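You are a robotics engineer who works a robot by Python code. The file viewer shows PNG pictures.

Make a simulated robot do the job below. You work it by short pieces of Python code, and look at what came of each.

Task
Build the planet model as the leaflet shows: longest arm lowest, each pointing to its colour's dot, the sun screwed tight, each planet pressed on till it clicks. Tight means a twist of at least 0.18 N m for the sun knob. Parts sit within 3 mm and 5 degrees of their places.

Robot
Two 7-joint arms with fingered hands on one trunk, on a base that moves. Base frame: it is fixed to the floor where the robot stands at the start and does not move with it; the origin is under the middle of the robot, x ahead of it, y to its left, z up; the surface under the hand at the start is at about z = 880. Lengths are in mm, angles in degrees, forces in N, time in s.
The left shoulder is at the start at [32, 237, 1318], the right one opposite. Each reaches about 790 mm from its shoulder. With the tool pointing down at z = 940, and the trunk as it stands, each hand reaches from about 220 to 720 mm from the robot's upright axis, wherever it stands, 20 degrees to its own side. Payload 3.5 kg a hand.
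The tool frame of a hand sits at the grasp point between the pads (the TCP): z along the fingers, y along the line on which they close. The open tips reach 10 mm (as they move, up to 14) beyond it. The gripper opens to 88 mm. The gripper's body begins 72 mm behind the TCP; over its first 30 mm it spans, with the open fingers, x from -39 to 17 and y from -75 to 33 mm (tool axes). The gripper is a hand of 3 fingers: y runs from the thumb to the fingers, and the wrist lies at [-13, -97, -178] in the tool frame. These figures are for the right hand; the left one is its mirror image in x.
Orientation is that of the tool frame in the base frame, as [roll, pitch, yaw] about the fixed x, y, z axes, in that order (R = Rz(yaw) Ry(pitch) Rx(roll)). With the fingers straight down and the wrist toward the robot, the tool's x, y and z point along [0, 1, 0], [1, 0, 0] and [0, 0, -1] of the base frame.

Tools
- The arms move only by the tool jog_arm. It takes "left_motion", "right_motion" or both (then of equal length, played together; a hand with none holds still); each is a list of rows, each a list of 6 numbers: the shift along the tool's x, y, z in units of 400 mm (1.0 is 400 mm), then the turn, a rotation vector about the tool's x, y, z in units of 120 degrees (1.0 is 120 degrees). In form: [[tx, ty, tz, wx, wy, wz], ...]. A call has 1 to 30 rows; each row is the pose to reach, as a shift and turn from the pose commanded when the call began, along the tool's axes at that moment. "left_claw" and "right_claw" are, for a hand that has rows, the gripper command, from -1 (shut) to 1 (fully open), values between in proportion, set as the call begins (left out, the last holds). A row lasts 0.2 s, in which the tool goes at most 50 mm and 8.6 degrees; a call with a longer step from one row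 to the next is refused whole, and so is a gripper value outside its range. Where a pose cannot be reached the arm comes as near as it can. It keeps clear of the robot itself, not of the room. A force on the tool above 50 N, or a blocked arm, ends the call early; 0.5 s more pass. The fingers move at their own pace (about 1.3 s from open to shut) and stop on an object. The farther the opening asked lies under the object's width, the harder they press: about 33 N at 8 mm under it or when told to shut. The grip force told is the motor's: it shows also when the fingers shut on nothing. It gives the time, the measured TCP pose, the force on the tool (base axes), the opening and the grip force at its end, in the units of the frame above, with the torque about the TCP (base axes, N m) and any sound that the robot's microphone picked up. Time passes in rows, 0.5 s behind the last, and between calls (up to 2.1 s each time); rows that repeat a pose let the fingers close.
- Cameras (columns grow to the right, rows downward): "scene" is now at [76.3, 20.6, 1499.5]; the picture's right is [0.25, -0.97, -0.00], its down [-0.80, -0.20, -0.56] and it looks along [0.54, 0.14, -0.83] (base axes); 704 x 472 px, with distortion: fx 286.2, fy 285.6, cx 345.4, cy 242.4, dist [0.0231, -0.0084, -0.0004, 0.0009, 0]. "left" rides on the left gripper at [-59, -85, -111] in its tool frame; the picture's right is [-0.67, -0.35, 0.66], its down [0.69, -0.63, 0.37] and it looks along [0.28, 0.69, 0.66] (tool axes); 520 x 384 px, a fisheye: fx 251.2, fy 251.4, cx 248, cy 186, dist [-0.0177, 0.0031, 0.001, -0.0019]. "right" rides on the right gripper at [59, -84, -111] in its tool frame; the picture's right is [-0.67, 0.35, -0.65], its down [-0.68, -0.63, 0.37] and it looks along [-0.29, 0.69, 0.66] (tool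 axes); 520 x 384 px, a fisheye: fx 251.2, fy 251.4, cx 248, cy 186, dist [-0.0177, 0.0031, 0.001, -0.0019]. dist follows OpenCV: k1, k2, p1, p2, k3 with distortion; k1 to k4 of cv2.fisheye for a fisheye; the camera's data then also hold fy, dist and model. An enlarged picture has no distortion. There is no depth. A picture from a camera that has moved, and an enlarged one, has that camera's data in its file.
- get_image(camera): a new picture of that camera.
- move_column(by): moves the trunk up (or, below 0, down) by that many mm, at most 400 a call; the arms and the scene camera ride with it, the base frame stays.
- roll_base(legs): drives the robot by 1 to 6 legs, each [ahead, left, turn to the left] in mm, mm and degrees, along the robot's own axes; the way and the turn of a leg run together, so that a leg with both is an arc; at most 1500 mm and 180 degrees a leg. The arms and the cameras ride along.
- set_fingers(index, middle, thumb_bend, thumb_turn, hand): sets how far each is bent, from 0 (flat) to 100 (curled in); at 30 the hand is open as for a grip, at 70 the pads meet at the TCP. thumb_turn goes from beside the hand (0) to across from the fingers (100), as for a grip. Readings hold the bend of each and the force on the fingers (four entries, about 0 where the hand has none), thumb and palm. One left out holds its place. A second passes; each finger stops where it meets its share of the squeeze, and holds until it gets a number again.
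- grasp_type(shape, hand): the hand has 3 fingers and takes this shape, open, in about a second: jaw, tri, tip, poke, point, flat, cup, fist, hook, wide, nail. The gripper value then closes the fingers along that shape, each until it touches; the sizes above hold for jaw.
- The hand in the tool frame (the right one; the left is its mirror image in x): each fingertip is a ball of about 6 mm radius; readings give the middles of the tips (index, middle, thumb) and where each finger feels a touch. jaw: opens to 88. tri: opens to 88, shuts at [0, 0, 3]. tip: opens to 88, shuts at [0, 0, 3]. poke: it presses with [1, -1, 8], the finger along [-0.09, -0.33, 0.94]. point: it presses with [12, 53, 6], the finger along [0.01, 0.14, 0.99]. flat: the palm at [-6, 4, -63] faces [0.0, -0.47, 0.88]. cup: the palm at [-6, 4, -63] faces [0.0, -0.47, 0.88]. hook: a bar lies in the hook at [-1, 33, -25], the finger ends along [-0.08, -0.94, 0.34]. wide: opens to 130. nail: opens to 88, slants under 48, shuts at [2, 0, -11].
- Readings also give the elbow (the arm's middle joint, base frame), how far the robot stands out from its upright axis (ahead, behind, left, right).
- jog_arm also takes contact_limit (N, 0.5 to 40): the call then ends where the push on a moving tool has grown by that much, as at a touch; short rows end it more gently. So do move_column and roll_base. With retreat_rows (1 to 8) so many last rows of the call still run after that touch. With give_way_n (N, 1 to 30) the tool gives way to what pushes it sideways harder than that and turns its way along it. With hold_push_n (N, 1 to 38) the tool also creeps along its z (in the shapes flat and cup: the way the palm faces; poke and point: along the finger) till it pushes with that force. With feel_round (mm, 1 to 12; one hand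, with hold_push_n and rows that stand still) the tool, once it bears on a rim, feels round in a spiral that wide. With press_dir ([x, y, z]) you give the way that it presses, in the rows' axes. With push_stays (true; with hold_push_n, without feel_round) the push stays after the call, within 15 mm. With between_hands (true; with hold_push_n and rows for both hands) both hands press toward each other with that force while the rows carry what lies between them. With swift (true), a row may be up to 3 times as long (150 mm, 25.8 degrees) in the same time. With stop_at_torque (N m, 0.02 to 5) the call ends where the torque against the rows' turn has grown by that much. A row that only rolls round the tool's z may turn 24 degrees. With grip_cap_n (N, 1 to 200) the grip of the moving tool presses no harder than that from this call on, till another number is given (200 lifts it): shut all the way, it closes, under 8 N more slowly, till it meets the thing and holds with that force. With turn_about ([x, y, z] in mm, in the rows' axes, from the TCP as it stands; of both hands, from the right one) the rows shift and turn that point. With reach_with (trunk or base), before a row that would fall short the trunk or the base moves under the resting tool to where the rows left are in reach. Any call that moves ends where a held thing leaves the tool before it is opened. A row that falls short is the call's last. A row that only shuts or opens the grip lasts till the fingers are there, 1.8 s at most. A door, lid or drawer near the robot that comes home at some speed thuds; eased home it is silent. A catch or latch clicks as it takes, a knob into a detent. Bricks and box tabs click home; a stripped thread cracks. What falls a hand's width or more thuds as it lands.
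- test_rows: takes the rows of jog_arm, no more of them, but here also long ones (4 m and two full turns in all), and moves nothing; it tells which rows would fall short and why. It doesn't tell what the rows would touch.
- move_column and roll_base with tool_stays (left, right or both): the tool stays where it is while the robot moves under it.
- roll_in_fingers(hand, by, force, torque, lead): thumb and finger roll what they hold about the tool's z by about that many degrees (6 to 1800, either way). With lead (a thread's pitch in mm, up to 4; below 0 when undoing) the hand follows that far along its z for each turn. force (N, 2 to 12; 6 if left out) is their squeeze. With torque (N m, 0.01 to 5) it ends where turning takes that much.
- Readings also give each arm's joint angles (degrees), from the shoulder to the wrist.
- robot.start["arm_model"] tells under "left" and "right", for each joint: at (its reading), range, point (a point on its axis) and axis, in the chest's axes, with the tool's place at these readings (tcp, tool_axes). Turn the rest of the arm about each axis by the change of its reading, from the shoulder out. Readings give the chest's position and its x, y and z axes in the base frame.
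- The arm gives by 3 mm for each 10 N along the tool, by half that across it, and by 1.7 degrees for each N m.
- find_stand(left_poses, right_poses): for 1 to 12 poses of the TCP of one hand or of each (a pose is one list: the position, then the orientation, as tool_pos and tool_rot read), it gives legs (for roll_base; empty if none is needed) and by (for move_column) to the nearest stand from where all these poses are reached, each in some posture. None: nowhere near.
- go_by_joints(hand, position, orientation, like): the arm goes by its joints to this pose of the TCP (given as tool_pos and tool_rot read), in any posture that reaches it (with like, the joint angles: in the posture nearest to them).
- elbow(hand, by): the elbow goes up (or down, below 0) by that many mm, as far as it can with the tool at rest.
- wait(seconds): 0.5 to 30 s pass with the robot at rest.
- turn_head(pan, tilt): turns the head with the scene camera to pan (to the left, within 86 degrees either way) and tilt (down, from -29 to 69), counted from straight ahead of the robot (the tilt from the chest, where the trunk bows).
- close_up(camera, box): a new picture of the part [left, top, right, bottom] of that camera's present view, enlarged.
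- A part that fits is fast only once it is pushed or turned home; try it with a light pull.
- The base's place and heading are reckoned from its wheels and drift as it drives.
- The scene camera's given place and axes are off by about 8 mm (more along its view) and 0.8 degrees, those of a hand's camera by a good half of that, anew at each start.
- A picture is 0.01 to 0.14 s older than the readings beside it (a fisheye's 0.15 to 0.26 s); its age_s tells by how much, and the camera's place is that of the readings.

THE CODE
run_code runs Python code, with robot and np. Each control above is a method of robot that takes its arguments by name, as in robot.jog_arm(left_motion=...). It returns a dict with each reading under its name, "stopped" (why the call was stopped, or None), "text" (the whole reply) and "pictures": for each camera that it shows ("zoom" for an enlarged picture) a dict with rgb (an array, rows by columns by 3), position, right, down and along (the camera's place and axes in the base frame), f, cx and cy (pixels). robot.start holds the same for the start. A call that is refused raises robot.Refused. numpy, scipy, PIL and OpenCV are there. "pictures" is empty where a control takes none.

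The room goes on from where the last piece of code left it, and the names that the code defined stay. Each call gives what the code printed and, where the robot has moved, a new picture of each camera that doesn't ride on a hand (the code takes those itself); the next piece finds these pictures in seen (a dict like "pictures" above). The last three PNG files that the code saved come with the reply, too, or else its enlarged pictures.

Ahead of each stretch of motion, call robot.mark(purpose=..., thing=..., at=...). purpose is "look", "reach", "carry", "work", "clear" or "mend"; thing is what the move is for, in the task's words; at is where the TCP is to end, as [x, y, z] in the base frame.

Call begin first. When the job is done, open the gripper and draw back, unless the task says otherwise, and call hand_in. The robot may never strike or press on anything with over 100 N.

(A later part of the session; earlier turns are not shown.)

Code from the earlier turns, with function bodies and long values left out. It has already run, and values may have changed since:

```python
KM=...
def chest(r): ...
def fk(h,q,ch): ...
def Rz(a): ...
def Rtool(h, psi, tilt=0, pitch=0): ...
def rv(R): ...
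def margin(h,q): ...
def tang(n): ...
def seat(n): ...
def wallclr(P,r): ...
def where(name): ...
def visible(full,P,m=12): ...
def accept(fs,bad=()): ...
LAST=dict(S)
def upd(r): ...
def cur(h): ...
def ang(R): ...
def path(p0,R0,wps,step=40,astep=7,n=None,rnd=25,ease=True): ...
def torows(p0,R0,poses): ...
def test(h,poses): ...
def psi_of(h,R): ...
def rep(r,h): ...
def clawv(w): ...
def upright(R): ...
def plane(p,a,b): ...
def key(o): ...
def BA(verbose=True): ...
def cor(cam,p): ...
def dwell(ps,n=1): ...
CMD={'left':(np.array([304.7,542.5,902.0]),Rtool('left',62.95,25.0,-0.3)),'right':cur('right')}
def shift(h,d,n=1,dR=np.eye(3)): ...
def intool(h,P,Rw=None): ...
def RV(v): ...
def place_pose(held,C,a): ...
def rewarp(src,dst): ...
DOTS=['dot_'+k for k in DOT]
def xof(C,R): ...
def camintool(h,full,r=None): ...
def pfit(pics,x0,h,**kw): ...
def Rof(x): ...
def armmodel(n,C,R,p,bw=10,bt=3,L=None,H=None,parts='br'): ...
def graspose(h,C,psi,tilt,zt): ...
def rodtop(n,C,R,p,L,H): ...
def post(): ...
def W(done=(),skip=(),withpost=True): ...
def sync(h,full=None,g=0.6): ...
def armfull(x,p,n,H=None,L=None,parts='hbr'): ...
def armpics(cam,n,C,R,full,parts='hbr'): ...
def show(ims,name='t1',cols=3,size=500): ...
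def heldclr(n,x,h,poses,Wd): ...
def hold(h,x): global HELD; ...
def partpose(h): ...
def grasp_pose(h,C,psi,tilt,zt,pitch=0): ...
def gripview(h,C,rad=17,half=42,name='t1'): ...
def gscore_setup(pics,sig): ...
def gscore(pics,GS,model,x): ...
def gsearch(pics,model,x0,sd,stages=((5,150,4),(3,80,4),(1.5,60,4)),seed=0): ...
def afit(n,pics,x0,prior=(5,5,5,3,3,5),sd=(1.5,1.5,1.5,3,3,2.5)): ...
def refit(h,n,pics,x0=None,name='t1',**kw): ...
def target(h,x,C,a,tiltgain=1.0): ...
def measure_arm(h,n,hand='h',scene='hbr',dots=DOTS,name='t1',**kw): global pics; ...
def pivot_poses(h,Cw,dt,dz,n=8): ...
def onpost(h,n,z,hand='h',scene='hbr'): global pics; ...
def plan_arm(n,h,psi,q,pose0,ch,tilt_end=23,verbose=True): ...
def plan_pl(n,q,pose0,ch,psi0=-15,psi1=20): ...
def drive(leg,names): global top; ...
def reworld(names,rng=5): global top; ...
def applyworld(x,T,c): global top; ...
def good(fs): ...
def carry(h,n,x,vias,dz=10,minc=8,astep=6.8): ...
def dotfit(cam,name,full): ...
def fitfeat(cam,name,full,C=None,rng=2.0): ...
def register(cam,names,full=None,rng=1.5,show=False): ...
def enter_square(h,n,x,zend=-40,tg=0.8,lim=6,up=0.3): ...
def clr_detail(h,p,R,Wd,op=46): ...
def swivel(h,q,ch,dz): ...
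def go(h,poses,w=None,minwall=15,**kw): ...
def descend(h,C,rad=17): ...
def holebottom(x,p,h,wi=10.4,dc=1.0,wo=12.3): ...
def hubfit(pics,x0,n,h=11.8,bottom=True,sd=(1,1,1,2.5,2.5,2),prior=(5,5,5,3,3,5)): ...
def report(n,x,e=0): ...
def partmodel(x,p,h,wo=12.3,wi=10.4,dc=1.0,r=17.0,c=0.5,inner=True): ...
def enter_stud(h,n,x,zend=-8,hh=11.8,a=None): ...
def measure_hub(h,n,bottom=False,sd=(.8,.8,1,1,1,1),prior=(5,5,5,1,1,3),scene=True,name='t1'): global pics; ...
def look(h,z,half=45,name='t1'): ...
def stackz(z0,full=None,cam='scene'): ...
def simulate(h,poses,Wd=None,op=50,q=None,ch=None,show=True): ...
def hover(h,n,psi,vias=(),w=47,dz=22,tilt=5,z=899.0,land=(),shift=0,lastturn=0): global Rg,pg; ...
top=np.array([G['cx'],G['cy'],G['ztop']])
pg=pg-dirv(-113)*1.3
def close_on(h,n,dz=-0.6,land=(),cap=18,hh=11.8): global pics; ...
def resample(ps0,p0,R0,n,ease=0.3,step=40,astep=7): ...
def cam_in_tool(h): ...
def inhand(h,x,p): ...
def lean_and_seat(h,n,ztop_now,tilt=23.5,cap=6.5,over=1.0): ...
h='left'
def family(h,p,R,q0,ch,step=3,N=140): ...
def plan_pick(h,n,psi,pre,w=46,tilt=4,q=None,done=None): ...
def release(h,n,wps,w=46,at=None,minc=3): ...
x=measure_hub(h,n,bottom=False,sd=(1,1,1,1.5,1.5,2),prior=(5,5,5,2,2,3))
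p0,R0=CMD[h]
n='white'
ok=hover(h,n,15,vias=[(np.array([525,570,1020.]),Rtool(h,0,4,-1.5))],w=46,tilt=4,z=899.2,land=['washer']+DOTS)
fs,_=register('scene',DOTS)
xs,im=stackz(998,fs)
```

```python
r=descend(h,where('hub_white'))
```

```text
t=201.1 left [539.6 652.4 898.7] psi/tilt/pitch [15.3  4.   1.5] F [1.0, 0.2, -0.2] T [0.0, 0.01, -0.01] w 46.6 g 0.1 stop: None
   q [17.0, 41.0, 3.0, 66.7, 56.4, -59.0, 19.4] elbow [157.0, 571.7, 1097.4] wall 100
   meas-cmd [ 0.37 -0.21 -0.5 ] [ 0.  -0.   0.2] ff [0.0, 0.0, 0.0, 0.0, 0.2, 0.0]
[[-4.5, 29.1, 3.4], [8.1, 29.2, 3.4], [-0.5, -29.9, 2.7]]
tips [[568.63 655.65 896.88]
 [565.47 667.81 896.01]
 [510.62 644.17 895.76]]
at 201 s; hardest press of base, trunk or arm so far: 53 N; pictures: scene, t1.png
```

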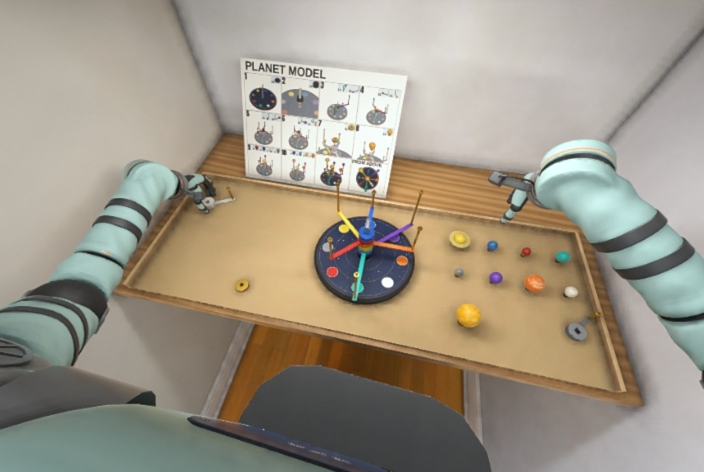

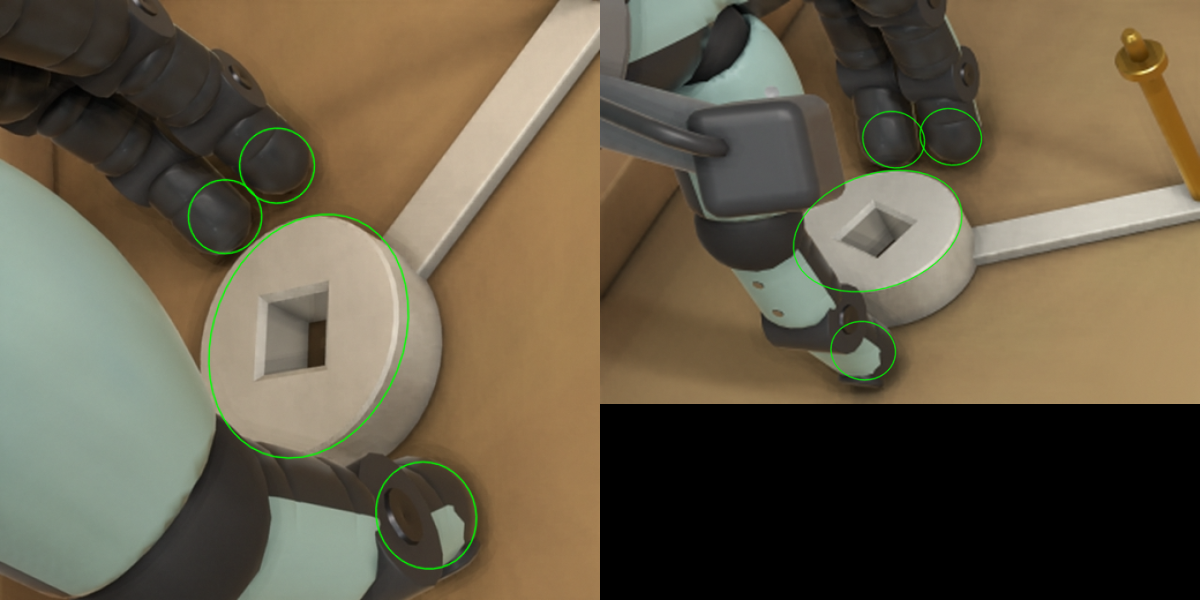

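```python
x,ok=close_on(h,n,dz=-0.3,land=['washer']+DOTS);print(ok)
x[3:5]=0
ps,ok2=carry(h,n,x,[((535,640,985),0.03),((500,440,1070),0.55),((480,280,1090),0.92)]);print(ok2,len(ps))
```

```text
t=203.2 left [539.6 652.7 898.6] psi/tilt/pitch [15.11  4.1   1.6 ] F [0.1, -0.2, -0.3] T [0.0, 0.01, -0.01] w 26.2 g 12.8 stop: None
   q [17.0, 41.0, 3.0, 66.7, 56.4, -59.0, 19.4] elbow [157.0, 571.7, 1097.4] wall 100
   meas-cmd [ 0.37  0.09 -0.3 ] [-0.07 -0.12  0.01] ff [7.0, 5.3, 0.0, 0.1, 11.6, 0.0]
[[-5.8, 17.8, 2.9], [9.7, 19.2, 3.0], [0.0, -22.1, 2.5]]
reg left FAILED
sync left cam [ 0.43 -0.16 -0.72] tool [ 0.37  0.09 -0.3 ] rot [-0.05 -0.09  0.02]
  without bore [ 0.06  0.06 -0.1   0.13 -0.08  0.13]
[537.3  655.25 902.55  -0.21   0.19 -59.51] 0.23470436919434587 [537.66 653.84 901.83] -58.200132250297095
tips below hub top [5.97 7.13 7.06]
True
sim left 20 rows err 0.3 margin 33 elbowwall 74 clr 12 q [ 38.  29. -28. 107.  87. -97.  25.] elbow [ 258.  488. 1114.]
held [ 71.  73.  80.  89.  93. 104. 132. 160. 178. 149. 120.  97.  83.  63.  47.  48.  38.  24.  13.  10.] hand [ 50.  50.  52.  54.  57.  64.  82. 103. 125. 149. 156. 123.  89.  64.  48.  51.  41.  20.  12.  14.] step 6.7 deg 39 mm end [ 472.34  202.   1061.74] [-58.04   4.04   1.54]
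test: every row is in reach
left fingertips at the last pose, as now bent (base frame): [[478.0, 183.0, 1059.0], [491.0, 190.0, 1058.0], [461.0, 219.0, 1058.0]]
True 20
at 203 s; hardest press of base, trunk or arm so far: 53 N; pictures: scene, t2.png
```

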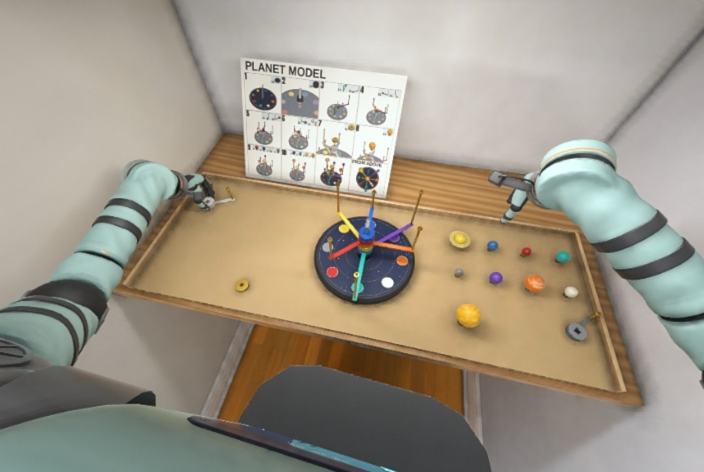

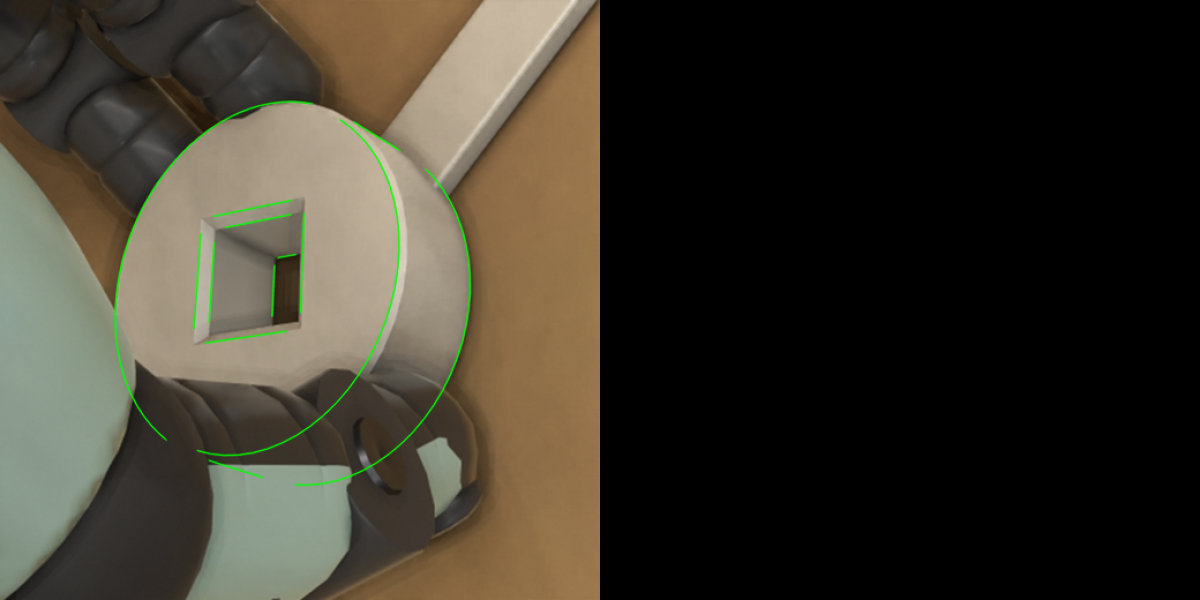

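```python
robot.mark(purpose='carry',thing='white arm',at=[472,202,1006])
r=go(h,dwell(ps))
x=measure_hub(h,n,bottom=True,sd=(1.5,1.5,1.5,3,3,3),prior=(5,5,5,3,3,5))
```

```text
t=208.4 left [ 473.   200.1 1060.3] psi/tilt/pitch [-57.98   4.4    1.5 ] F [0.0, -0.1, 0.1] T [0.04, -0.01, -0.02] w 24.0 g 17.5 stop: None
   q [37.8, 29.2, -28.3, 107.4, 86.9, -97.1, 25.4] elbow [257.7, 490.6, 1115.7] wall 185
   meas-cmd [ 0.66 -1.9  -1.44] [-0.15  0.33  0.04] ff [9.9, 7.7, 0.1, 0.0, 16.1, 0.1]
reg left world [-1.18  0.05 -0.06] [-0.03  0.14  0.03] 6 max 0.6
reg scene world [-0.01 -0.24 -0.01] [-0.01  0.04  0.01] 7 max 0.3
sync left cam [ 0.16 -2.25 -1.37] tool [ 0.66 -1.9  -1.44] rot [-0.12  0.4   0.03]
  without bore [-0.1   0.01  0.12 -0.1   0.11 -0.31]
off [-0.05 -2.23 20.64] tilt [-1.22 -0.02] dyaw 0.05 e 0.33 bottom off [-0.04 -2.48]
exp [ 0.12 -0.63 21.57]
at 208 s; hardest press of base, trunk or arm so far: 53 N; pictures: scene, t1.png
```

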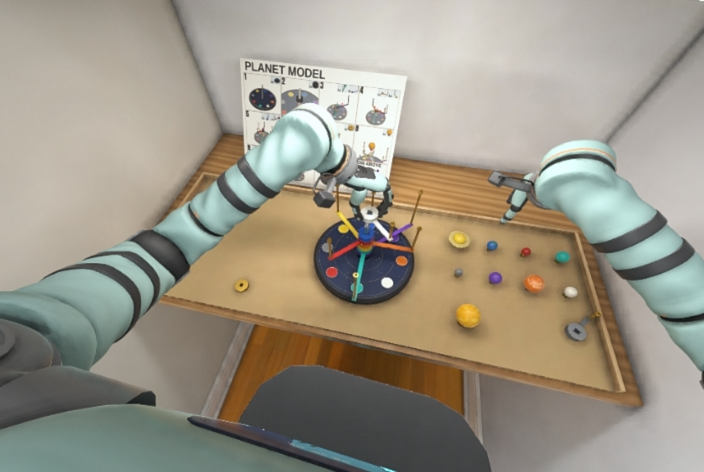

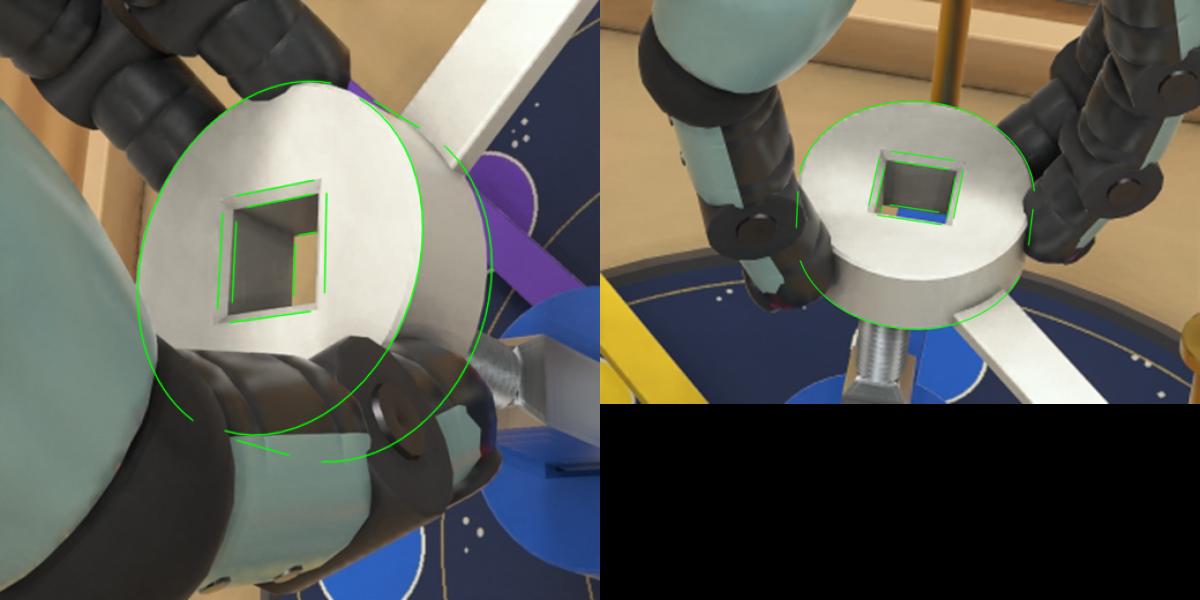

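```python
x[1]+=0.7
r=enter_stud(h,n,x)
x=measure_hub(h,n,bottom=False,sd=(1,1,1,1.5,1.5,2),prior=(5,5,5,2,2,3))
```

```text
t=210.6 left [ 473.   202.9 1031.6] psi/tilt/pitch [-58.09   3.5    0.1 ] F [-0.5, -0.6, -0.6] T [0.0, -0.01, 0.04] w 24.0 g 17.8 stop: None
   q [35.0, 27.5, -29.0, 105.4, 82.9, -95.7, 21.7] elbow [246.8, 482.7, 1099.9] wall 192
   meas-cmd [ 0.5  -0.07 -1.04] [ 0.33  0.16 -0.01] ff [9.9, 7.8, 0.0, 0.0, 16.1, 0.0]
reg left world [-1.4   0.71  0.29] [-0.02  0.09 -0.07] 6 max 0.7
reg scene world [-0.01 -0.21 -0.01] [-0.01  0.03  0.  ] 7 max 0.5
sync left cam [ 0.15  0.27 -1.54] tool [ 0.5  -0.07 -1.04] rot [0.35 0.2  0.03]
  without bore [-0.01  0.    0.   -0.04  0.04 -0.01]
off [ 0.96  0.85 -9.38] tilt [ 0.29 -0.73] dyaw -0.36 e 0.34 bottom off [1.11 0.91]
exp [ 0.09 -0.67 -8.41]
at 211 s; hardest press of base, trunk or arm so far: 53 N; pictures: scene, t1.png
```

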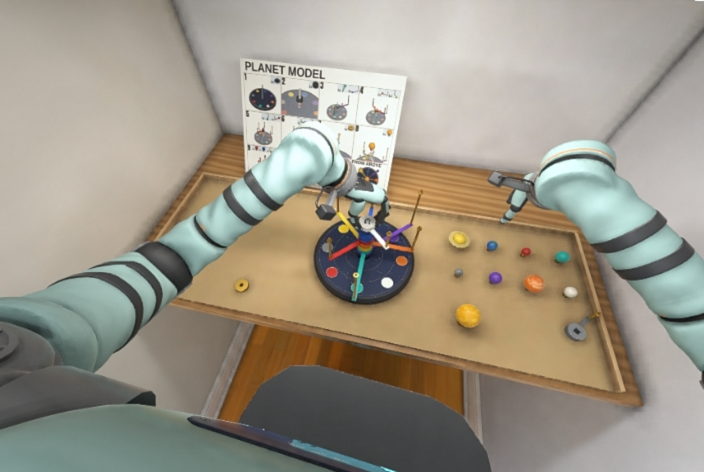

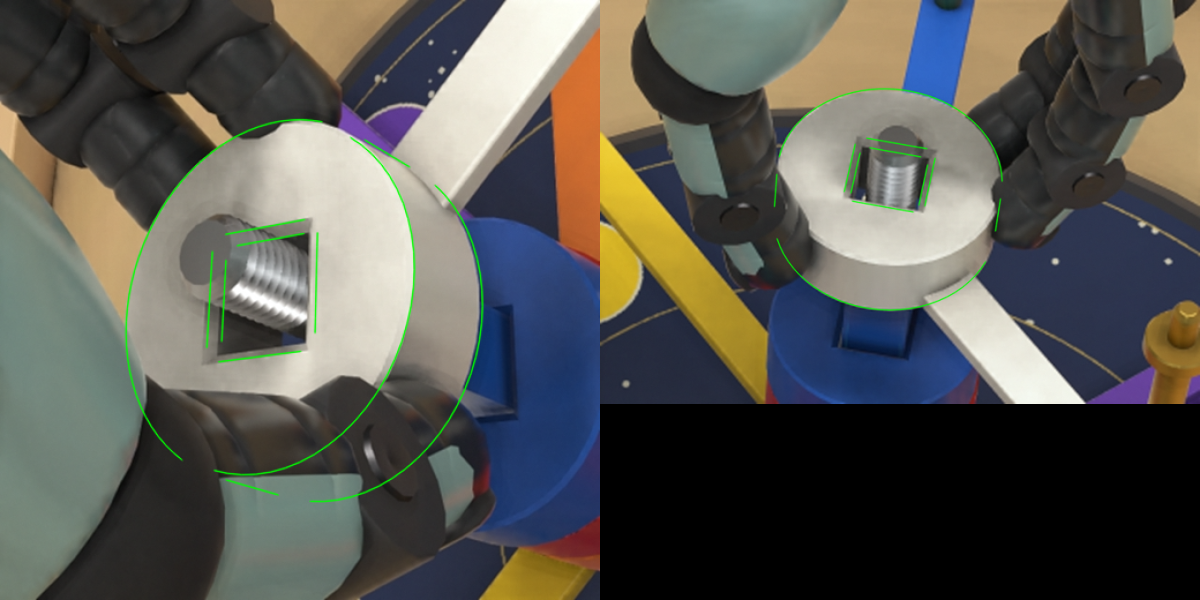

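```python
x[0]-=0.25;x[1]-=0.15
r=enter_square(h,n,x,zend=-38,lim=9,up=-0.3)
print(partpose(h)[0]-top);look(h,1005)
```

```text
t=212.7 left [ 473.1  202.  1005.6] psi/tilt/pitch [-58.09   4.1    0.1 ] F [0.4, -0.9, 3.5] T [-0.01, -0.03, -0.01] w 24.1 g 18.2 stop: None
   q [32.8, 26.3, -29.7, 102.9, 80.2, -92.3, 17.7] elbow [238.7, 480.3, 1093.1] wall 194
   meas-cmd [ 1.22 -0.28  1.94] [ 0.14  0.02 -0.38] ff [10.1, 8.5, 0.0, 0.0, 16.4, 0.0]
[  0.25   0.15 -38.  ]
at 213 s; hardest press of base, trunk or arm so far: 53 N; pictures: scene, t1.png
```

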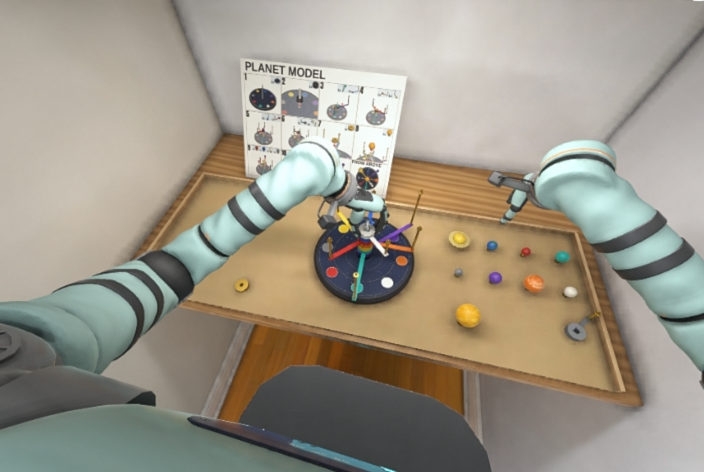

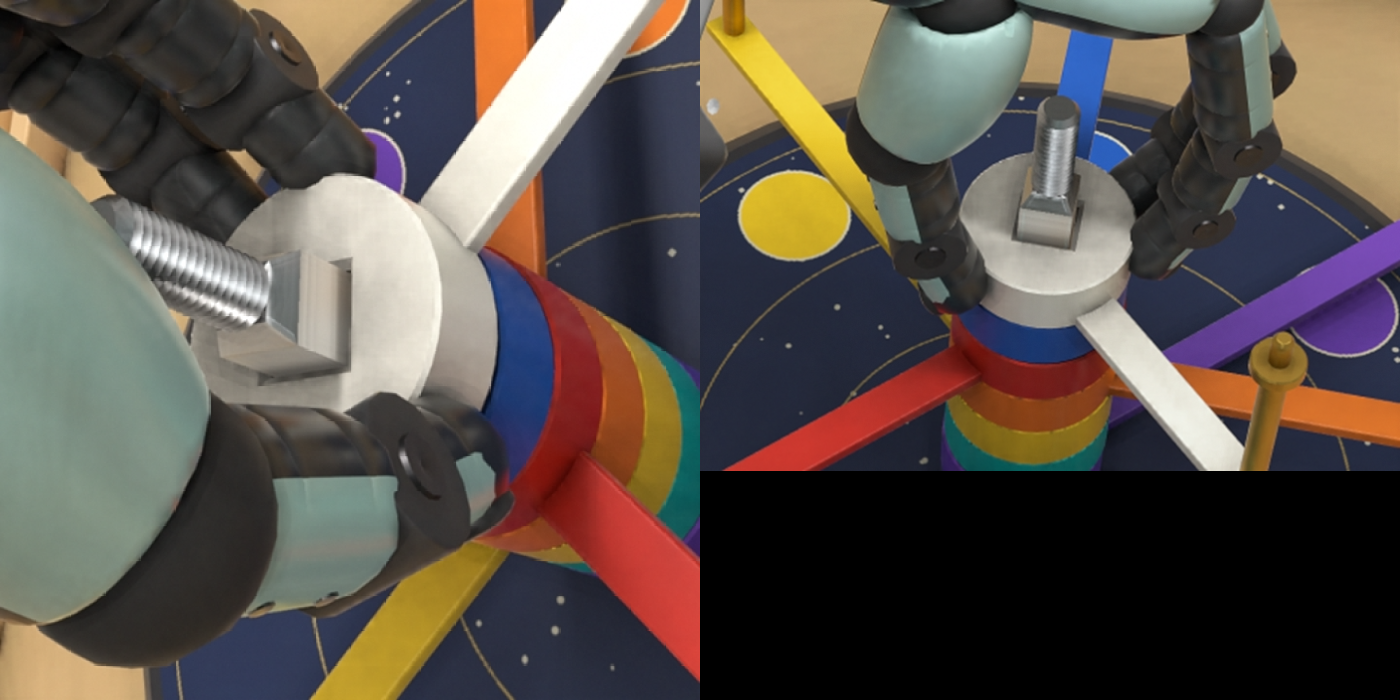

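```python
DONE=['purple','teal','yellow','orange','red','blue','white']
p0,R0=CMD[h];Cw=where('washer');print(Cw)
for psi in (-60,-40,-20,0,20):
    pg,Rg=grasp_pose(h,Cw,psi,3,899,-1.5)
    ps=path(p0,R0,[(p0+[0,0,68],R0),(np.array([440,330,1080.]),Rtool(h,(psi-58)/2,4,-1.5)),(pg+[10,0,80],Rg),(pg,Rg)],rnd=30)
    print(psi);q,o=simulate(h,ps,W(DONE));print(o[:,3].round())
# right
p1,R1=CMD['right']
for psi in (-80,-91,-100,-110):
    print('grey',psi);plan_pick('right','grey',psi,[(p1,R1),(np.array([480,-170,1000.]),Rtool('right',psi+20,4,-1.5))])
```

```text
[333.45 456.2  897.37]
-60
sim left 15 rows err 0.2 margin 25 elbowwall 66 clr 15 q [-11.  37.   3. 108.  98. -90. -31.] elbow [  13.  560. 1072.]
[ 17.  17.  22.  15.  34.  46.  49.  59.  76. 102. 129. 143. 142. 142. 142.]
-40
sim left 15 rows err 0.2 margin 19 elbowwall 69 clr 15 q [-17.  35.   4. 115.  82. -77. -15.] elbow [ -17.  551. 1070.]
[ 17.  17.  22.  15.  34.  50.  54.  65.  81. 106. 133. 149. 150. 154. 158.]
-20
sim left 15 rows err 0.2 margin 13 elbowwall 71 clr 15 q [-21.  35.   0. 120.  62. -67.   8.] elbow [ -39.  548. 1075.]
[ 17.  17.  22.  15.  33.  54.  60.  71.  90. 115. 142. 158. 159. 163. 167.]
0
sim left 16 rows err 0.2 margin 8 elbowwall 73 clr 16 q [-22.  37.  -6. 125.  39. -66.  41.] elbow [ -44.  552. 1080.]
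[ 17.  17.  22.  16.  24.  37.  58.  66.  80. 102. 128. 156. 171. 172. 175. 177.]
20
sim left 19 rows err 0.2 margin 5 elbowwall 78 clr 16 q [-19.  41. -16. 127.  25. -78.  78.] elbow [ -26.  566. 1085.]
[ 17.  17.  23.  19.  16.  27.  32.  45.  62.  73.  86. 107. 130. 144. 148. 148. 147. 149. 150.]
grey -80
sim right 13 rows err 0.0 margin 14 elbowwall 1 clr 49 q [   9.   42.  -26.  106.   49. -128.  155.] elbow [ 115. -294. 1084.]
  clr [111. 106. 100.  90.  76.  63.  56.  49.  49.  56.  54.  52.  52.] own [16. 15.  2.] margin 14.0 wall 2.0
sim right 30 rows err 0.3 margin 10 elbowwall 4 clr 2 q [ 46.  15. -45.  94.  66. -84.  36.] elbow [ 289. -129. 1118.]
  place psi 53 [ 58.  58.  58.  62.  76.  86.  84.  82.  87.  97. 102. 103. 109. 119. 106.  80.  55.  32.  15.  10.  17.  28.  18.  13.   7.  10.  15.  10.   3.   2.] margin 10.0 (np.float64(2.0), array([  0., -29.,   5.,   7.]), array([ 454.,  183., 1000.,    5.]), 'body', np.float64(34.6))
grey -91
sim right 16 rows err 0.0 margin 4 elbowwall 31 clr 45 q [   8.   29.  -15.  102.   44. -139.  157.] elbow [ 115. -240. 1047.]
  clr [112. 108. 105. 101.  93.  83.  71.  62.  58.  51.  45.  51.  63.  54.  53.  53.] own [21. 16.  4.] margin 4.0 wall 56.0
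sim right 30 rows err 0.3 margin 5 elbowwall 64 clr 2 q [ 40.   8. -39.  96.  55. -94.  45.] elbow [ 261. -100. 1088.]
  place psi 42 [ 59.  59.  59.  63.  78.  84.  87.  85.  88.  97. 101. 103. 109. 120. 111.  85.  60.  36.  17.  11.  14.  24.  15.  13.   9.  10.  15.  10.   3.   2.] margin 5.0 (np.float64(2.2), array([  0., -29.,   5.,   7.]), array([ 454.,  183., 1000.,    5.]), 'body', np.float64(31.5))
grey -100
sim right 17 rows err 0.1 margin 0 elbowwall 35 clr 43 q [   9.   15.   -2.   99.   30. -141.  151.] elbow [ 121. -176. 1025.]
  clr [112. 109. 106. 103.  97.  90.  78.  68.  61.  58.  51.  43.  48.  60.  54.  53.  53.] own [26. 16.  4.] margin 0.0 wall 119.0
sim right 30 rows err 0.3 margin 9 elbowwall 127 clr 3 q [ 38.   5. -38.  97.  48. -98.  54.] elbow [ 251.  -88. 1080.]
  place psi 33 [ 59.  59.  59.  63.  78.  82.  85.  87.  89.  98. 100. 103. 110. 120. 109.  89.  63.  39.  19.  10.  11.  21.  12.  12.  11.  11.  15.  10.   4.   3.] margin 9.0 (np.float64(3.9), array([  0., -29.,   5.,   7.]), array([ 454.,  183., 1000.,    5.]), 'body', np.float64(30.1))
grey -110
sim right 19 rows err 0.2 margin 0 elbowwall 36 clr 40 q [  12.    5.    8.   94.   18. -141.  149.] elbow [ 139. -128. 1021.]
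  clr [113. 110. 107. 105. 102.  96.  88.  78.  70.  63.  60.  58.  47.  40.  45.  58.  55.  54.  52.] own [29. 16.  4.] margin 0.0 wall 167.0
sim right 30 rows err 0.2 margin 11 elbowwall 173 clr 5 q [  38.    3.  -40.   98.   43. -102.   67.] elbow [ 249.  -80. 1079.]
  place psi 23 [ 59.  60.  60.  64.  78.  79.  83.  89.  91.  99. 100. 103. 110. 121. 105.  86.  67.  43.  22.  10.   9.  18.  10.  12.  14.  12.  15.  10.   6.   5.] margin 11.0 (np.float64(6.5), array([  0., -29.,   5.,   7.]), array([ 457.,  186., 1000.,    5.]), 'body', np.float64(30.1))
at 213 s; hardest press of base, trunk or arm so far: 53 N; pictures: none, as the robot has not moved
```

```python
h='left';p0,R0=CMD[h]
pg,Rg=grasp_pose(h,Cw,-60,3,899,-1.5)
release(h,'white arm',[(p0+[0,0,68],R0),(np.array([445,335,1080.]),Rtool(h,-59,4,-1.5)),(pg+[10,0,100],Rg),(pg+[0,0,50],Rg)],w=44)
fs,_=register('scene',DOTS);xs,im=stackz(1010,fs);print(xs,seat('white')[2]+12);show([im],'t1',1,600)
h='right';n='grey';p1,R1=CMD[h]
C=where('hub_grey');pg,Rg=grasp_pose(h,C,-92,4,899.2,-1.5)
for via in [(np.array([480,-170,1000.]),-70),(np.array([480,-170,1000.]),-50),(np.array([440,-210,985.]),-60),(np.array([440,-170,990.]),-70)]:
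    ps=path(p1,R1,[(via[0],Rtool(h,via[1],4,-1.5)),(pg+[0,0,47],Rz(8)@Rg),(pg+[0,0,22],Rg)],rnd=35)+[(pg,Rg)]
    q,o=simulate(h,ps,W(DONE,[n]),op=43);print(o[:,1].round(),o[:,2].round(),o[:,3].round());test(h,ps)
```

```text
sim left 16 rows err 0.0 margin 24 elbowwall 59 clr 11 q [-11.  42.   6. 115. 103. -93. -22.] elbow [  17.  583. 1090.]
[ 11.  11.  14.  14.  20.  15.  37.  50.  57.  67.  83. 107. 132. 143. 142. 142.] [196. 196. 194. 191. 184. 162. 136. 112.  91.  76.  66.  61.  59.  64.  74.  83.] [42. 42. 40. 38. 36. 34. 32. 30. 29. 26. 25. 24. 24. 26. 27. 29.]
test: every row is in reach
left fingertips at the last pose, as now bent (base frame): [[334.0, 436.0, 945.0], [347.0, 442.0, 944.0], [319.0, 471.0, 943.0]]
t=218.7 left [333.6 455.5 949.6] psi/tilt/pitch [-59.71   3.3    1.5 ] F [-0.4, -0.1, 0.8] T [0.02, 0.0, 0.01] w 44.1 g 0.1 stop: None
   q [-11.0, 42.0, 6.3, 115.8, 103.0, -93.9, -20.8] elbow [14.8, 580.8, 1087.3] wall 84
   meas-cmd [0.98 1.16 0.6 ] [-0.15  0.26  0.2 ] ff [0.1, 0.0, 0.1, 0.1, 0.0, 0.0]
reg scene world [-0.02 -0.22  0.06] [0.   0.05 0.02] 8 max 0.7
[1009.43   -0.19   -1.2 ] 1009.862692966201
sim right 16 rows err 0.3 margin 8 elbowwall 30 clr 47 q [   9.   30.  -15.  101.   46. -140.  159.] elbow [ 117. -242. 1050.]
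[41. 40. 38. 37. 35. 29. 22. 15.  8.  9. 11. 13. 12. 11. 11. 13.] [35. 33. 32. 31. 32. 33. 37. 43. 50. 45. 37. 30. 32. 45. 58. 53.] [112. 108. 105. 100.  92.  80.  68.  60.  56.  47.  49.  57.  56.  55.  55.  55.]
test: every row is in reach
right fingertips at the last pose, as now bent (base frame): [[416.0, -280.0, 897.0], [401.0, -281.0, 895.0], [412.0, -225.0, 895.0]]
sim right 15 rows err 0.3 margin 10 elbowwall -4 clr 49 q [   9.   30.  -16.  101.   47. -140.  160.] elbow [ 118. -246. 1052.]
[40. 38. 36. 33. 32. 30. 30. 26. 20. 15. 12. 10. 10. 10. 12.] [31. 25. 17. 10.  3. -3. -4. -2.  1.  5. 12. 24. 40. 54. 50.] [110. 105.  96.  84.  66.  56.  51.  50.  49.  52.  60.  55.  55.  55.  55.]
test: every row is in reach
right fingertips at the last pose, as now bent (base frame): [[416.0, -280.0, 897.0], [401.0, -281.0, 895.0], [412.0, -225.0, 895.0]]
sim right 15 rows err 0.3 margin 9 elbowwall -16 clr 55 q [   9.   31.  -16.  101.   48. -140.  161.] elbow [ 118. -247. 1053.]
[40. 37. 35. 32. 30. 28. 27. 26. 20. 15. 12. 10.  9. 10. 11.] [ 31.  23.  15.   7.  -1.  -9. -15. -16. -11.  -3.   7.  21.  38.  53.  49.] [110. 105.  96.  83.  65.  57.  59.  60.  56.  58.  60.  55.  55.  55.  55.]
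test: every row is in reach
right fingertips at the last pose, as now bent (base frame): [[416.0, -280.0, 897.0], [401.0, -281.0, 895.0], [412.0, -225.0, 895.0]]
sim right 15 rows err 0.0 margin 3 elbowwall 27 clr 53 q [   9.   30.  -16.  101.   47. -140.  159.] elbow [ 117. -243. 1051.]
[40. 38. 36. 34. 32. 24. 16.  8.  3.  8. 12. 12. 11. 11. 13.] [34. 31. 29. 27. 27. 28. 33. 41. 51. 41. 31. 31. 44. 57. 53.] [111. 107. 103.  93.  81.  67.  58.  53.  55.  59.  61.  57.  55.  55.  55.]
test: every row is in reach
right fingertips at the last pose, as now bent (base frame): [[416.0, -280.0, 897.0], [401.0, -281.0, 895.0], [412.0, -225.0, 895.0]]
at 219 s; hardest press of base, trunk or arm so far: 53 N; pictures: scene, t1.png
```

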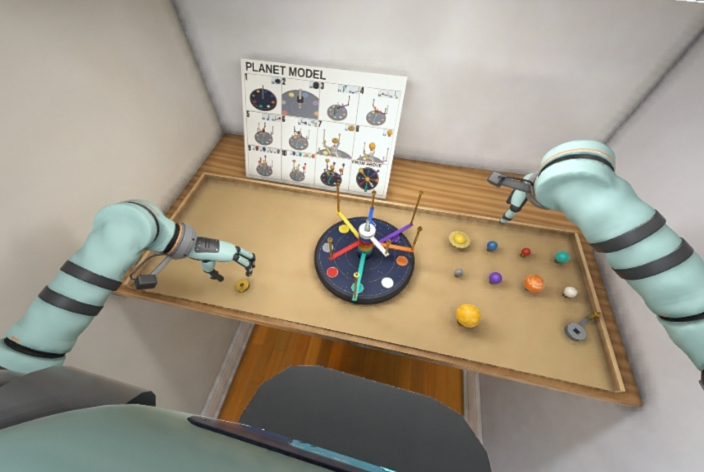

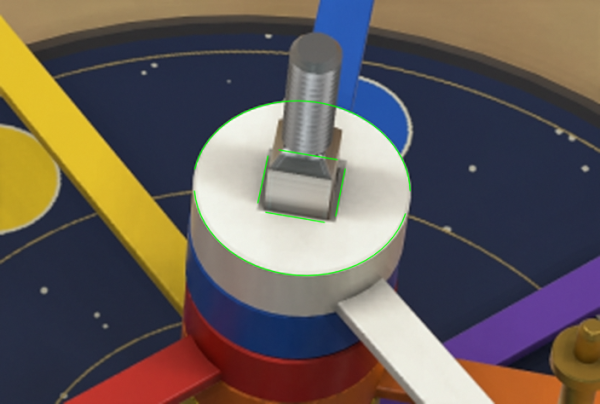

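```python
def ik0(h,p,R,q0,ch,it=30):
    q=np.array(q0,float);rng=KM[h]['rng']
    for k in range(it):
        p1,R1,P,A=fk(h,q,ch);e=np.concatenate([(p-p1)/300,rv(R@R1.T)])
        if np.abs(e).max()<1e-3: break
        J=np.concatenate([np.cross(A,p1-P).T/300,A.T]);w=np.ones(7)
        for rep_ in range(3):
            dq=(w[:,None]*J.T)@np.linalg.solve((J*w)@J.T+1e-4*np.eye(6),e);dq*=min(1,0.2/(np.abs(dq).max()+1e-9))
            qn=q+np.degrees(dq);bad=(qn<rng[:,0]+1)|(qn>rng[:,1]-1)
            if not (bad&(w>0.01)).any(): break
            w[bad]=1e-4
        q=np.clip(qn,rng[:,0]+0.5,rng[:,1]-0.5)
    return q,np.abs(e).max()
def sim0(h,poses,q=None):
    q=np.array(LAST[h+'_joint angles'],float) if q is None else q;ch=chest(LAST);o=[]
    for p,R in poses:
        q,e=ik0(h,p,R,q,ch);P=fk(h,q,ch)[2];o.append([e*300,margin(h,q),wallclr(P[3],70)[0]])
    o=np.array(o);print('  plain: err %.1f margin %.0f'%(o[:,0].max(),o[:,1].min()),'wall',o[:,2].round(),q.round());return q,o
ch=chest(LAST);qn=np.array(LAST['right_joint angles'],float)
ps=path(p1,R1,[(np.array([480,-170,1000.]),Rtool(h,-70,4,-1.5)),(pg+[0,0,47],Rz(8)@Rg),(pg+[0,0,22],Rg)],rnd=35)+[(pg,Rg)]
sim0(h,ps)
for dz in (-30,-50,-70):
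    qs=swivel(h,qn,ch,dz);q,o=simulate(h,ps,W(DONE,[n]),op=43,q=qs);print(o[:,1].round(),o[:,2].round());sim0(h,ps,qs)
```

```text
plain: err 0.3 margin 1 wall [35. 33. 32. 31. 32. 33. 37. 43. 50. 41. 28. 16. 13. 21. 28. 21.] [  11.   38.  -24.  101.   57. -141.  169.]
swivel -30 q [  38.   33.  -27.  103.   56. -114.   97.] elbow [ 255. -231. 1124.] wall 59 margin 41
sim right 16 rows err 0.3 margin 13 elbowwall 61 clr 47 q [   7.   23.  -10.  101.   37. -138.  151.] elbow [ 111. -216. 1037.]
[41. 40. 39. 37. 32. 26. 21. 17. 13. 14. 16. 18. 20. 20. 21. 21.] [ 61.  61.  62.  65.  69.  75.  83.  93. 102.  95.  85.  76.  73.  80.  87.  80.]
  plain: err 0.2 margin 13 wall [ 61.  61.  62.  65.  69.  75.  83.  92. 101.  93.  82.  71.  68.  75.  81.  72.] [   8.   25.  -11.  101.   40. -139.  153.]
swivel -50 q [  35.   27.  -22.  103.   53. -116.   92.] elbow [ 248. -210. 1105.] wall 81 margin 41
sim right 16 rows err 0.2 margin 18 elbowwall 83 clr 47 q [   7.   18.   -5.  101.   29. -134.  142.] elbow [ 108. -192. 1027.]
[41. 40. 39. 36. 31. 27. 23. 20. 18. 19. 20. 23. 24. 24. 25. 30.] [ 83.  84.  87.  91.  96. 103. 111. 120. 128. 121. 112. 103. 101. 107. 113. 105.]
  plain: err 0.2 margin 18 wall [ 83.  84.  87.  91.  96. 103. 111. 120. 127. 120. 110. 100.  98. 104. 110. 101.] [   7.   19.   -5.  101.   30. -135.  144.]
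swivel -70 q [  33.   19.  -14.  103.   46. -119.   85.] elbow [ 239. -176. 1084.] wall 115 margin 41
sim right 16 rows err 0.3 margin 24 elbowwall 118 clr 47 q [   7.   11.    1.  101.   18. -129.  132.] elbow [ 106. -159. 1019.]
[41. 40. 39. 36. 33. 30. 28. 26. 24. 25. 26. 28. 30. 30. 31. 34.] [118. 120. 123. 128. 134. 140. 147. 154. 160. 153. 144. 136. 134. 139. 144. 137.]
  plain: err 0.3 margin 24 wall [118. 120. 123. 128. 134. 140. 147. 154. 160. 153. 144. 136. 134. 139. 144. 137.] [   7.   11.    1.  101.   18. -129.  132.]
at 219 s; hardest press of base, trunk or arm so far: 53 N; pictures: none, as the robot has not moved
```

```python
robot.mark(purpose='reach',thing='grey arm',at=[float(v) for v in pg.round()])
r=upd(robot.elbow(hand='right',by=-50));rep(r,h)
ok=hover(h,n,-92,vias=[(np.array([480,-170,1000.]),Rtool(h,-70,4,-1.5))],w=42,tilt=4,z=899.2,land=['pl_white','pl_orange','pl_teal','pl_red'],lastturn=6,shift=1.0);print(ok,pg)
```

```text
t=219.7 right [ 559.9  -61.4 1050.3] psi/tilt/pitch [-19.92   5.     0.2 ] F [-0.6, 0.4, 0.9] T [0.02, 0.02, 0.0] w 41.8 g 0.1 stop: None
   q [35.2, 27.2, -21.6, 102.9, 52.7, -116.4, 92.0] elbow [249.3, -211.5, 1101.4] wall 79
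sim right 15 rows err 0.2 margin 18 elbowwall 84 clr 47 q [   7.   16.   -2.  105.   29. -139.  141.] elbow [ 112. -182. 1025.]
[112. 108. 105. 100.  92.  81.  69.  61.  57.  49.  47.  54.  61.  57.  56.] [112. 108. 105. 100.  92.  81.  69.  61.  57.  49.  47.  32.  22.  21.  15.] [ 84.  85.  87.  91.  96. 103. 111. 119. 128. 126. 119. 112. 108. 110. 115.]
test: every row is in reach
right fingertips at the last pose, as now bent (base frame): [[416.0, -279.0, 897.0], [401.0, -280.0, 895.0], [412.0, -224.0, 895.0]]
t=223.1 right [ 410.6 -252.8  920.2] psi/tilt/pitch [-92.03   4.2    1.8 ] F [0.0, 0.5, 0.1] T [0.02, 0.03, -0.01] w 41.5 g 0.0 stop: None
   q [7.0, 16.6, -2.3, 105.2, 30.0, -139.2, 141.5] elbow [112.3, -184.1, 1023.4] wall 112
   meas-cmd [ 1.06 -0.93 -1.  ] [-0.31 -0.19  0.08] ff [0.0, 0.0, 0.0, 0.1, 0.0, 0.0]
reg right world [-0.29 -0.95 -0.88] [0.05 0.08 0.  ] 4 max 0.5
sync right cam [-0.33 -2.07 -1.31] tool [ 1.06 -0.93 -1.  ] rot [-0.32 -0.19  0.16]
part offset [-0.09  0.07 -0.01] 0.022679248712484733 0.6913792640626075 17.103704523642072
True [ 409.54 -251.87  899.2 ]
at 223 s; hardest press of base, trunk or arm so far: 53 N; pictures: scene, t2.png
```

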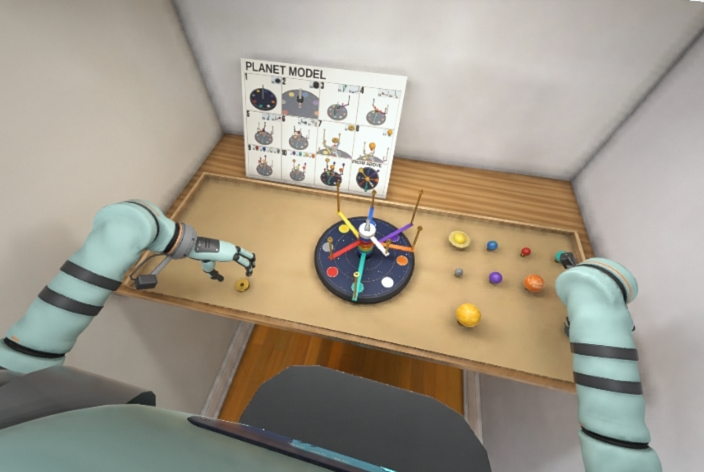

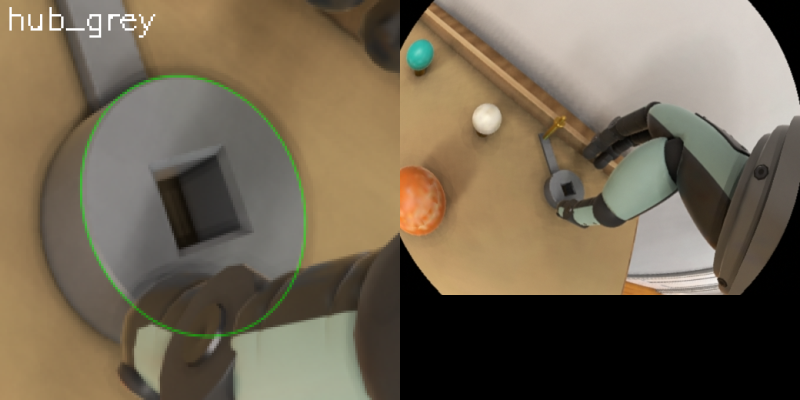

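```python
r=descend(h,where('hub_grey'))
```

```text
t=224.4 right [ 410.8 -251.   899.5] psi/tilt/pitch [-91.9   4.    1.4] F [0.5, 1.2, -1.5] T [-0.01, 0.0, 0.0] w 41.5 g 0.0 stop: None
   q [6.6, 17.5, -4.3, 101.8, 28.7, -134.6, 141.8] elbow [108.5, -191.0, 1027.3] wall 105
   meas-cmd [1.26 0.87 0.3 ] [ 0.1  -0.    0.21] ff [0.0, 0.1, 0.0, 0.0, 0.1, 0.0]
[[4.5, 27.3, 2.7], [-8.6, 28.1, 4.4], [0.4, -27.9, 2.6]]
tips [[ 413.21 -279.38  897.53]
 [ 400.24 -279.77  894.95]
 [ 411.14 -224.09  895.91]]
at 224 s; hardest press of base, trunk or arm so far: 53 N; pictures: scene, t1.png
```

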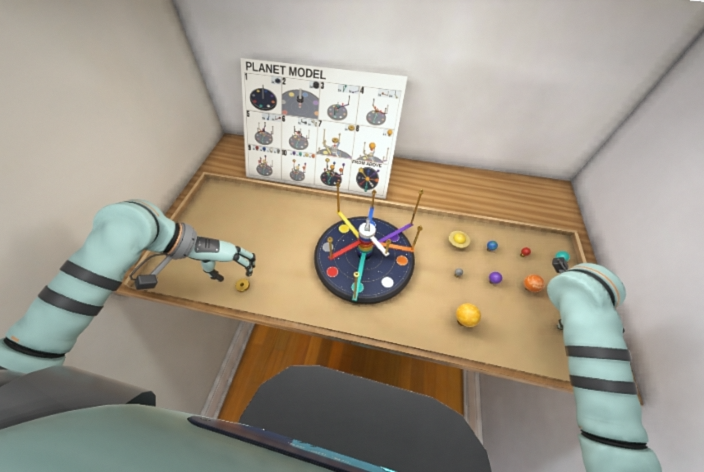

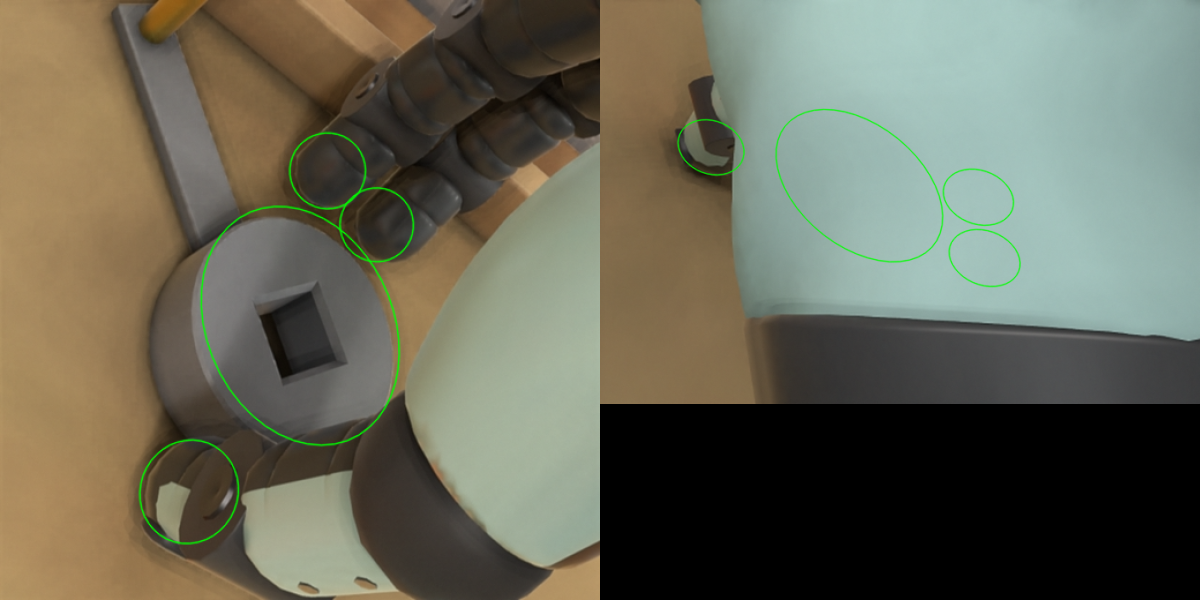

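```python
x,ok=close_on(h,n,dz=-0.4,land=['pl_white','pl_orange','pl_teal','pl_red']);print(ok)
x[3:5]=0
ps,ok2=carry(h,n,x,[((412,-240,975),0.03),((440,-80,1055),0.45),((465,100,1090),0.85)]);print(ok2,len(ps));sim0(h,ps)
```

```text
t=226.8 right [ 411.  -250.6  899.1] psi/tilt/pitch [-91.9   4.    1.4] F [0.2, -0.8, 0.3] T [0.0, 0.02, -0.01] w 25.8 g 12.6 stop: None
   q [6.7, 17.5, -4.3, 101.8, 28.6, -134.6, 141.9] elbow [109.6, -188.2, 1025.5] wall 108
   meas-cmd [1.46 1.27 0.3 ] [ 0.1  -0.    0.21] ff [7.2, 4.8, 0.0, 0.1, 11.5, 0.0]
[[5.8, 19.2, 2.8], [-10.2, 19.4, 4.7], [0.0, -20.8, 3.2]]
reg right world [-0.02 -1.3  -1.05] [-0.07  0.1   0.02] 3 max 0.7
sync right cam [1.35 0.02 0.3 ] tool [1.46 1.27 0.3 ] rot [0.14 0.04 0.13]
  without bore [ 0.07  0.1   0.22  0.56  0.55 -0.42]
[ 408.12 -250.22  902.76   -0.74    1.61  -40.33] 0.2570312625426513 [ 407.95 -251.62  901.83] -40.53747930475213
tips below hub top [5.7  8.7  7.49]
True
sim right 29 rows err 0.3 margin 14 elbowwall 108 clr 12 q [  43.    6.  -35.   99.   59. -103.   51.] elbow [ 272.  -88. 1100.]
held [ 41.  41.  38.  38.  46.  55.  59.  65.  63.  63.  69.  81.  99. 106. 111. 112. 107.  81.  56.  35.  22.  23.  28.  31.  28.  16.  13.   9.  10.] hand [ 60.  60.  62.  63.  69.  76.  77.  79.  79.  77.  80.  87.  98. 100. 103. 105. 108. 109.  85.  64.  45.  31.  27.  28.  35.  23.  17.  12.  14.] step 6.7 deg 26 mm end [ 473.68  207.4  1061.93] [40.63  3.98  1.41]
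test: every row is in reach
right fingertips at the last pose, as now bent (base frame): [[486.0, 222.0, 1060.0], [496.0, 210.0, 1058.0], [459.0, 192.0, 1059.0]]
True 29
  plain: err 0.1 margin 13 wall [108. 109. 111. 118. 127. 134. 134. 133. 131. 130. 128. 127. 126. 126. 126. 124. 121. 120. 119. 120. 123. 127. 132. 140. 151. 162. 173. 183. 191.] [  45.    9.  -38.   99.   61. -101.   52.]
at 227 s; hardest press of base, trunk or arm so far: 53 N; pictures: scene, t2.png
```

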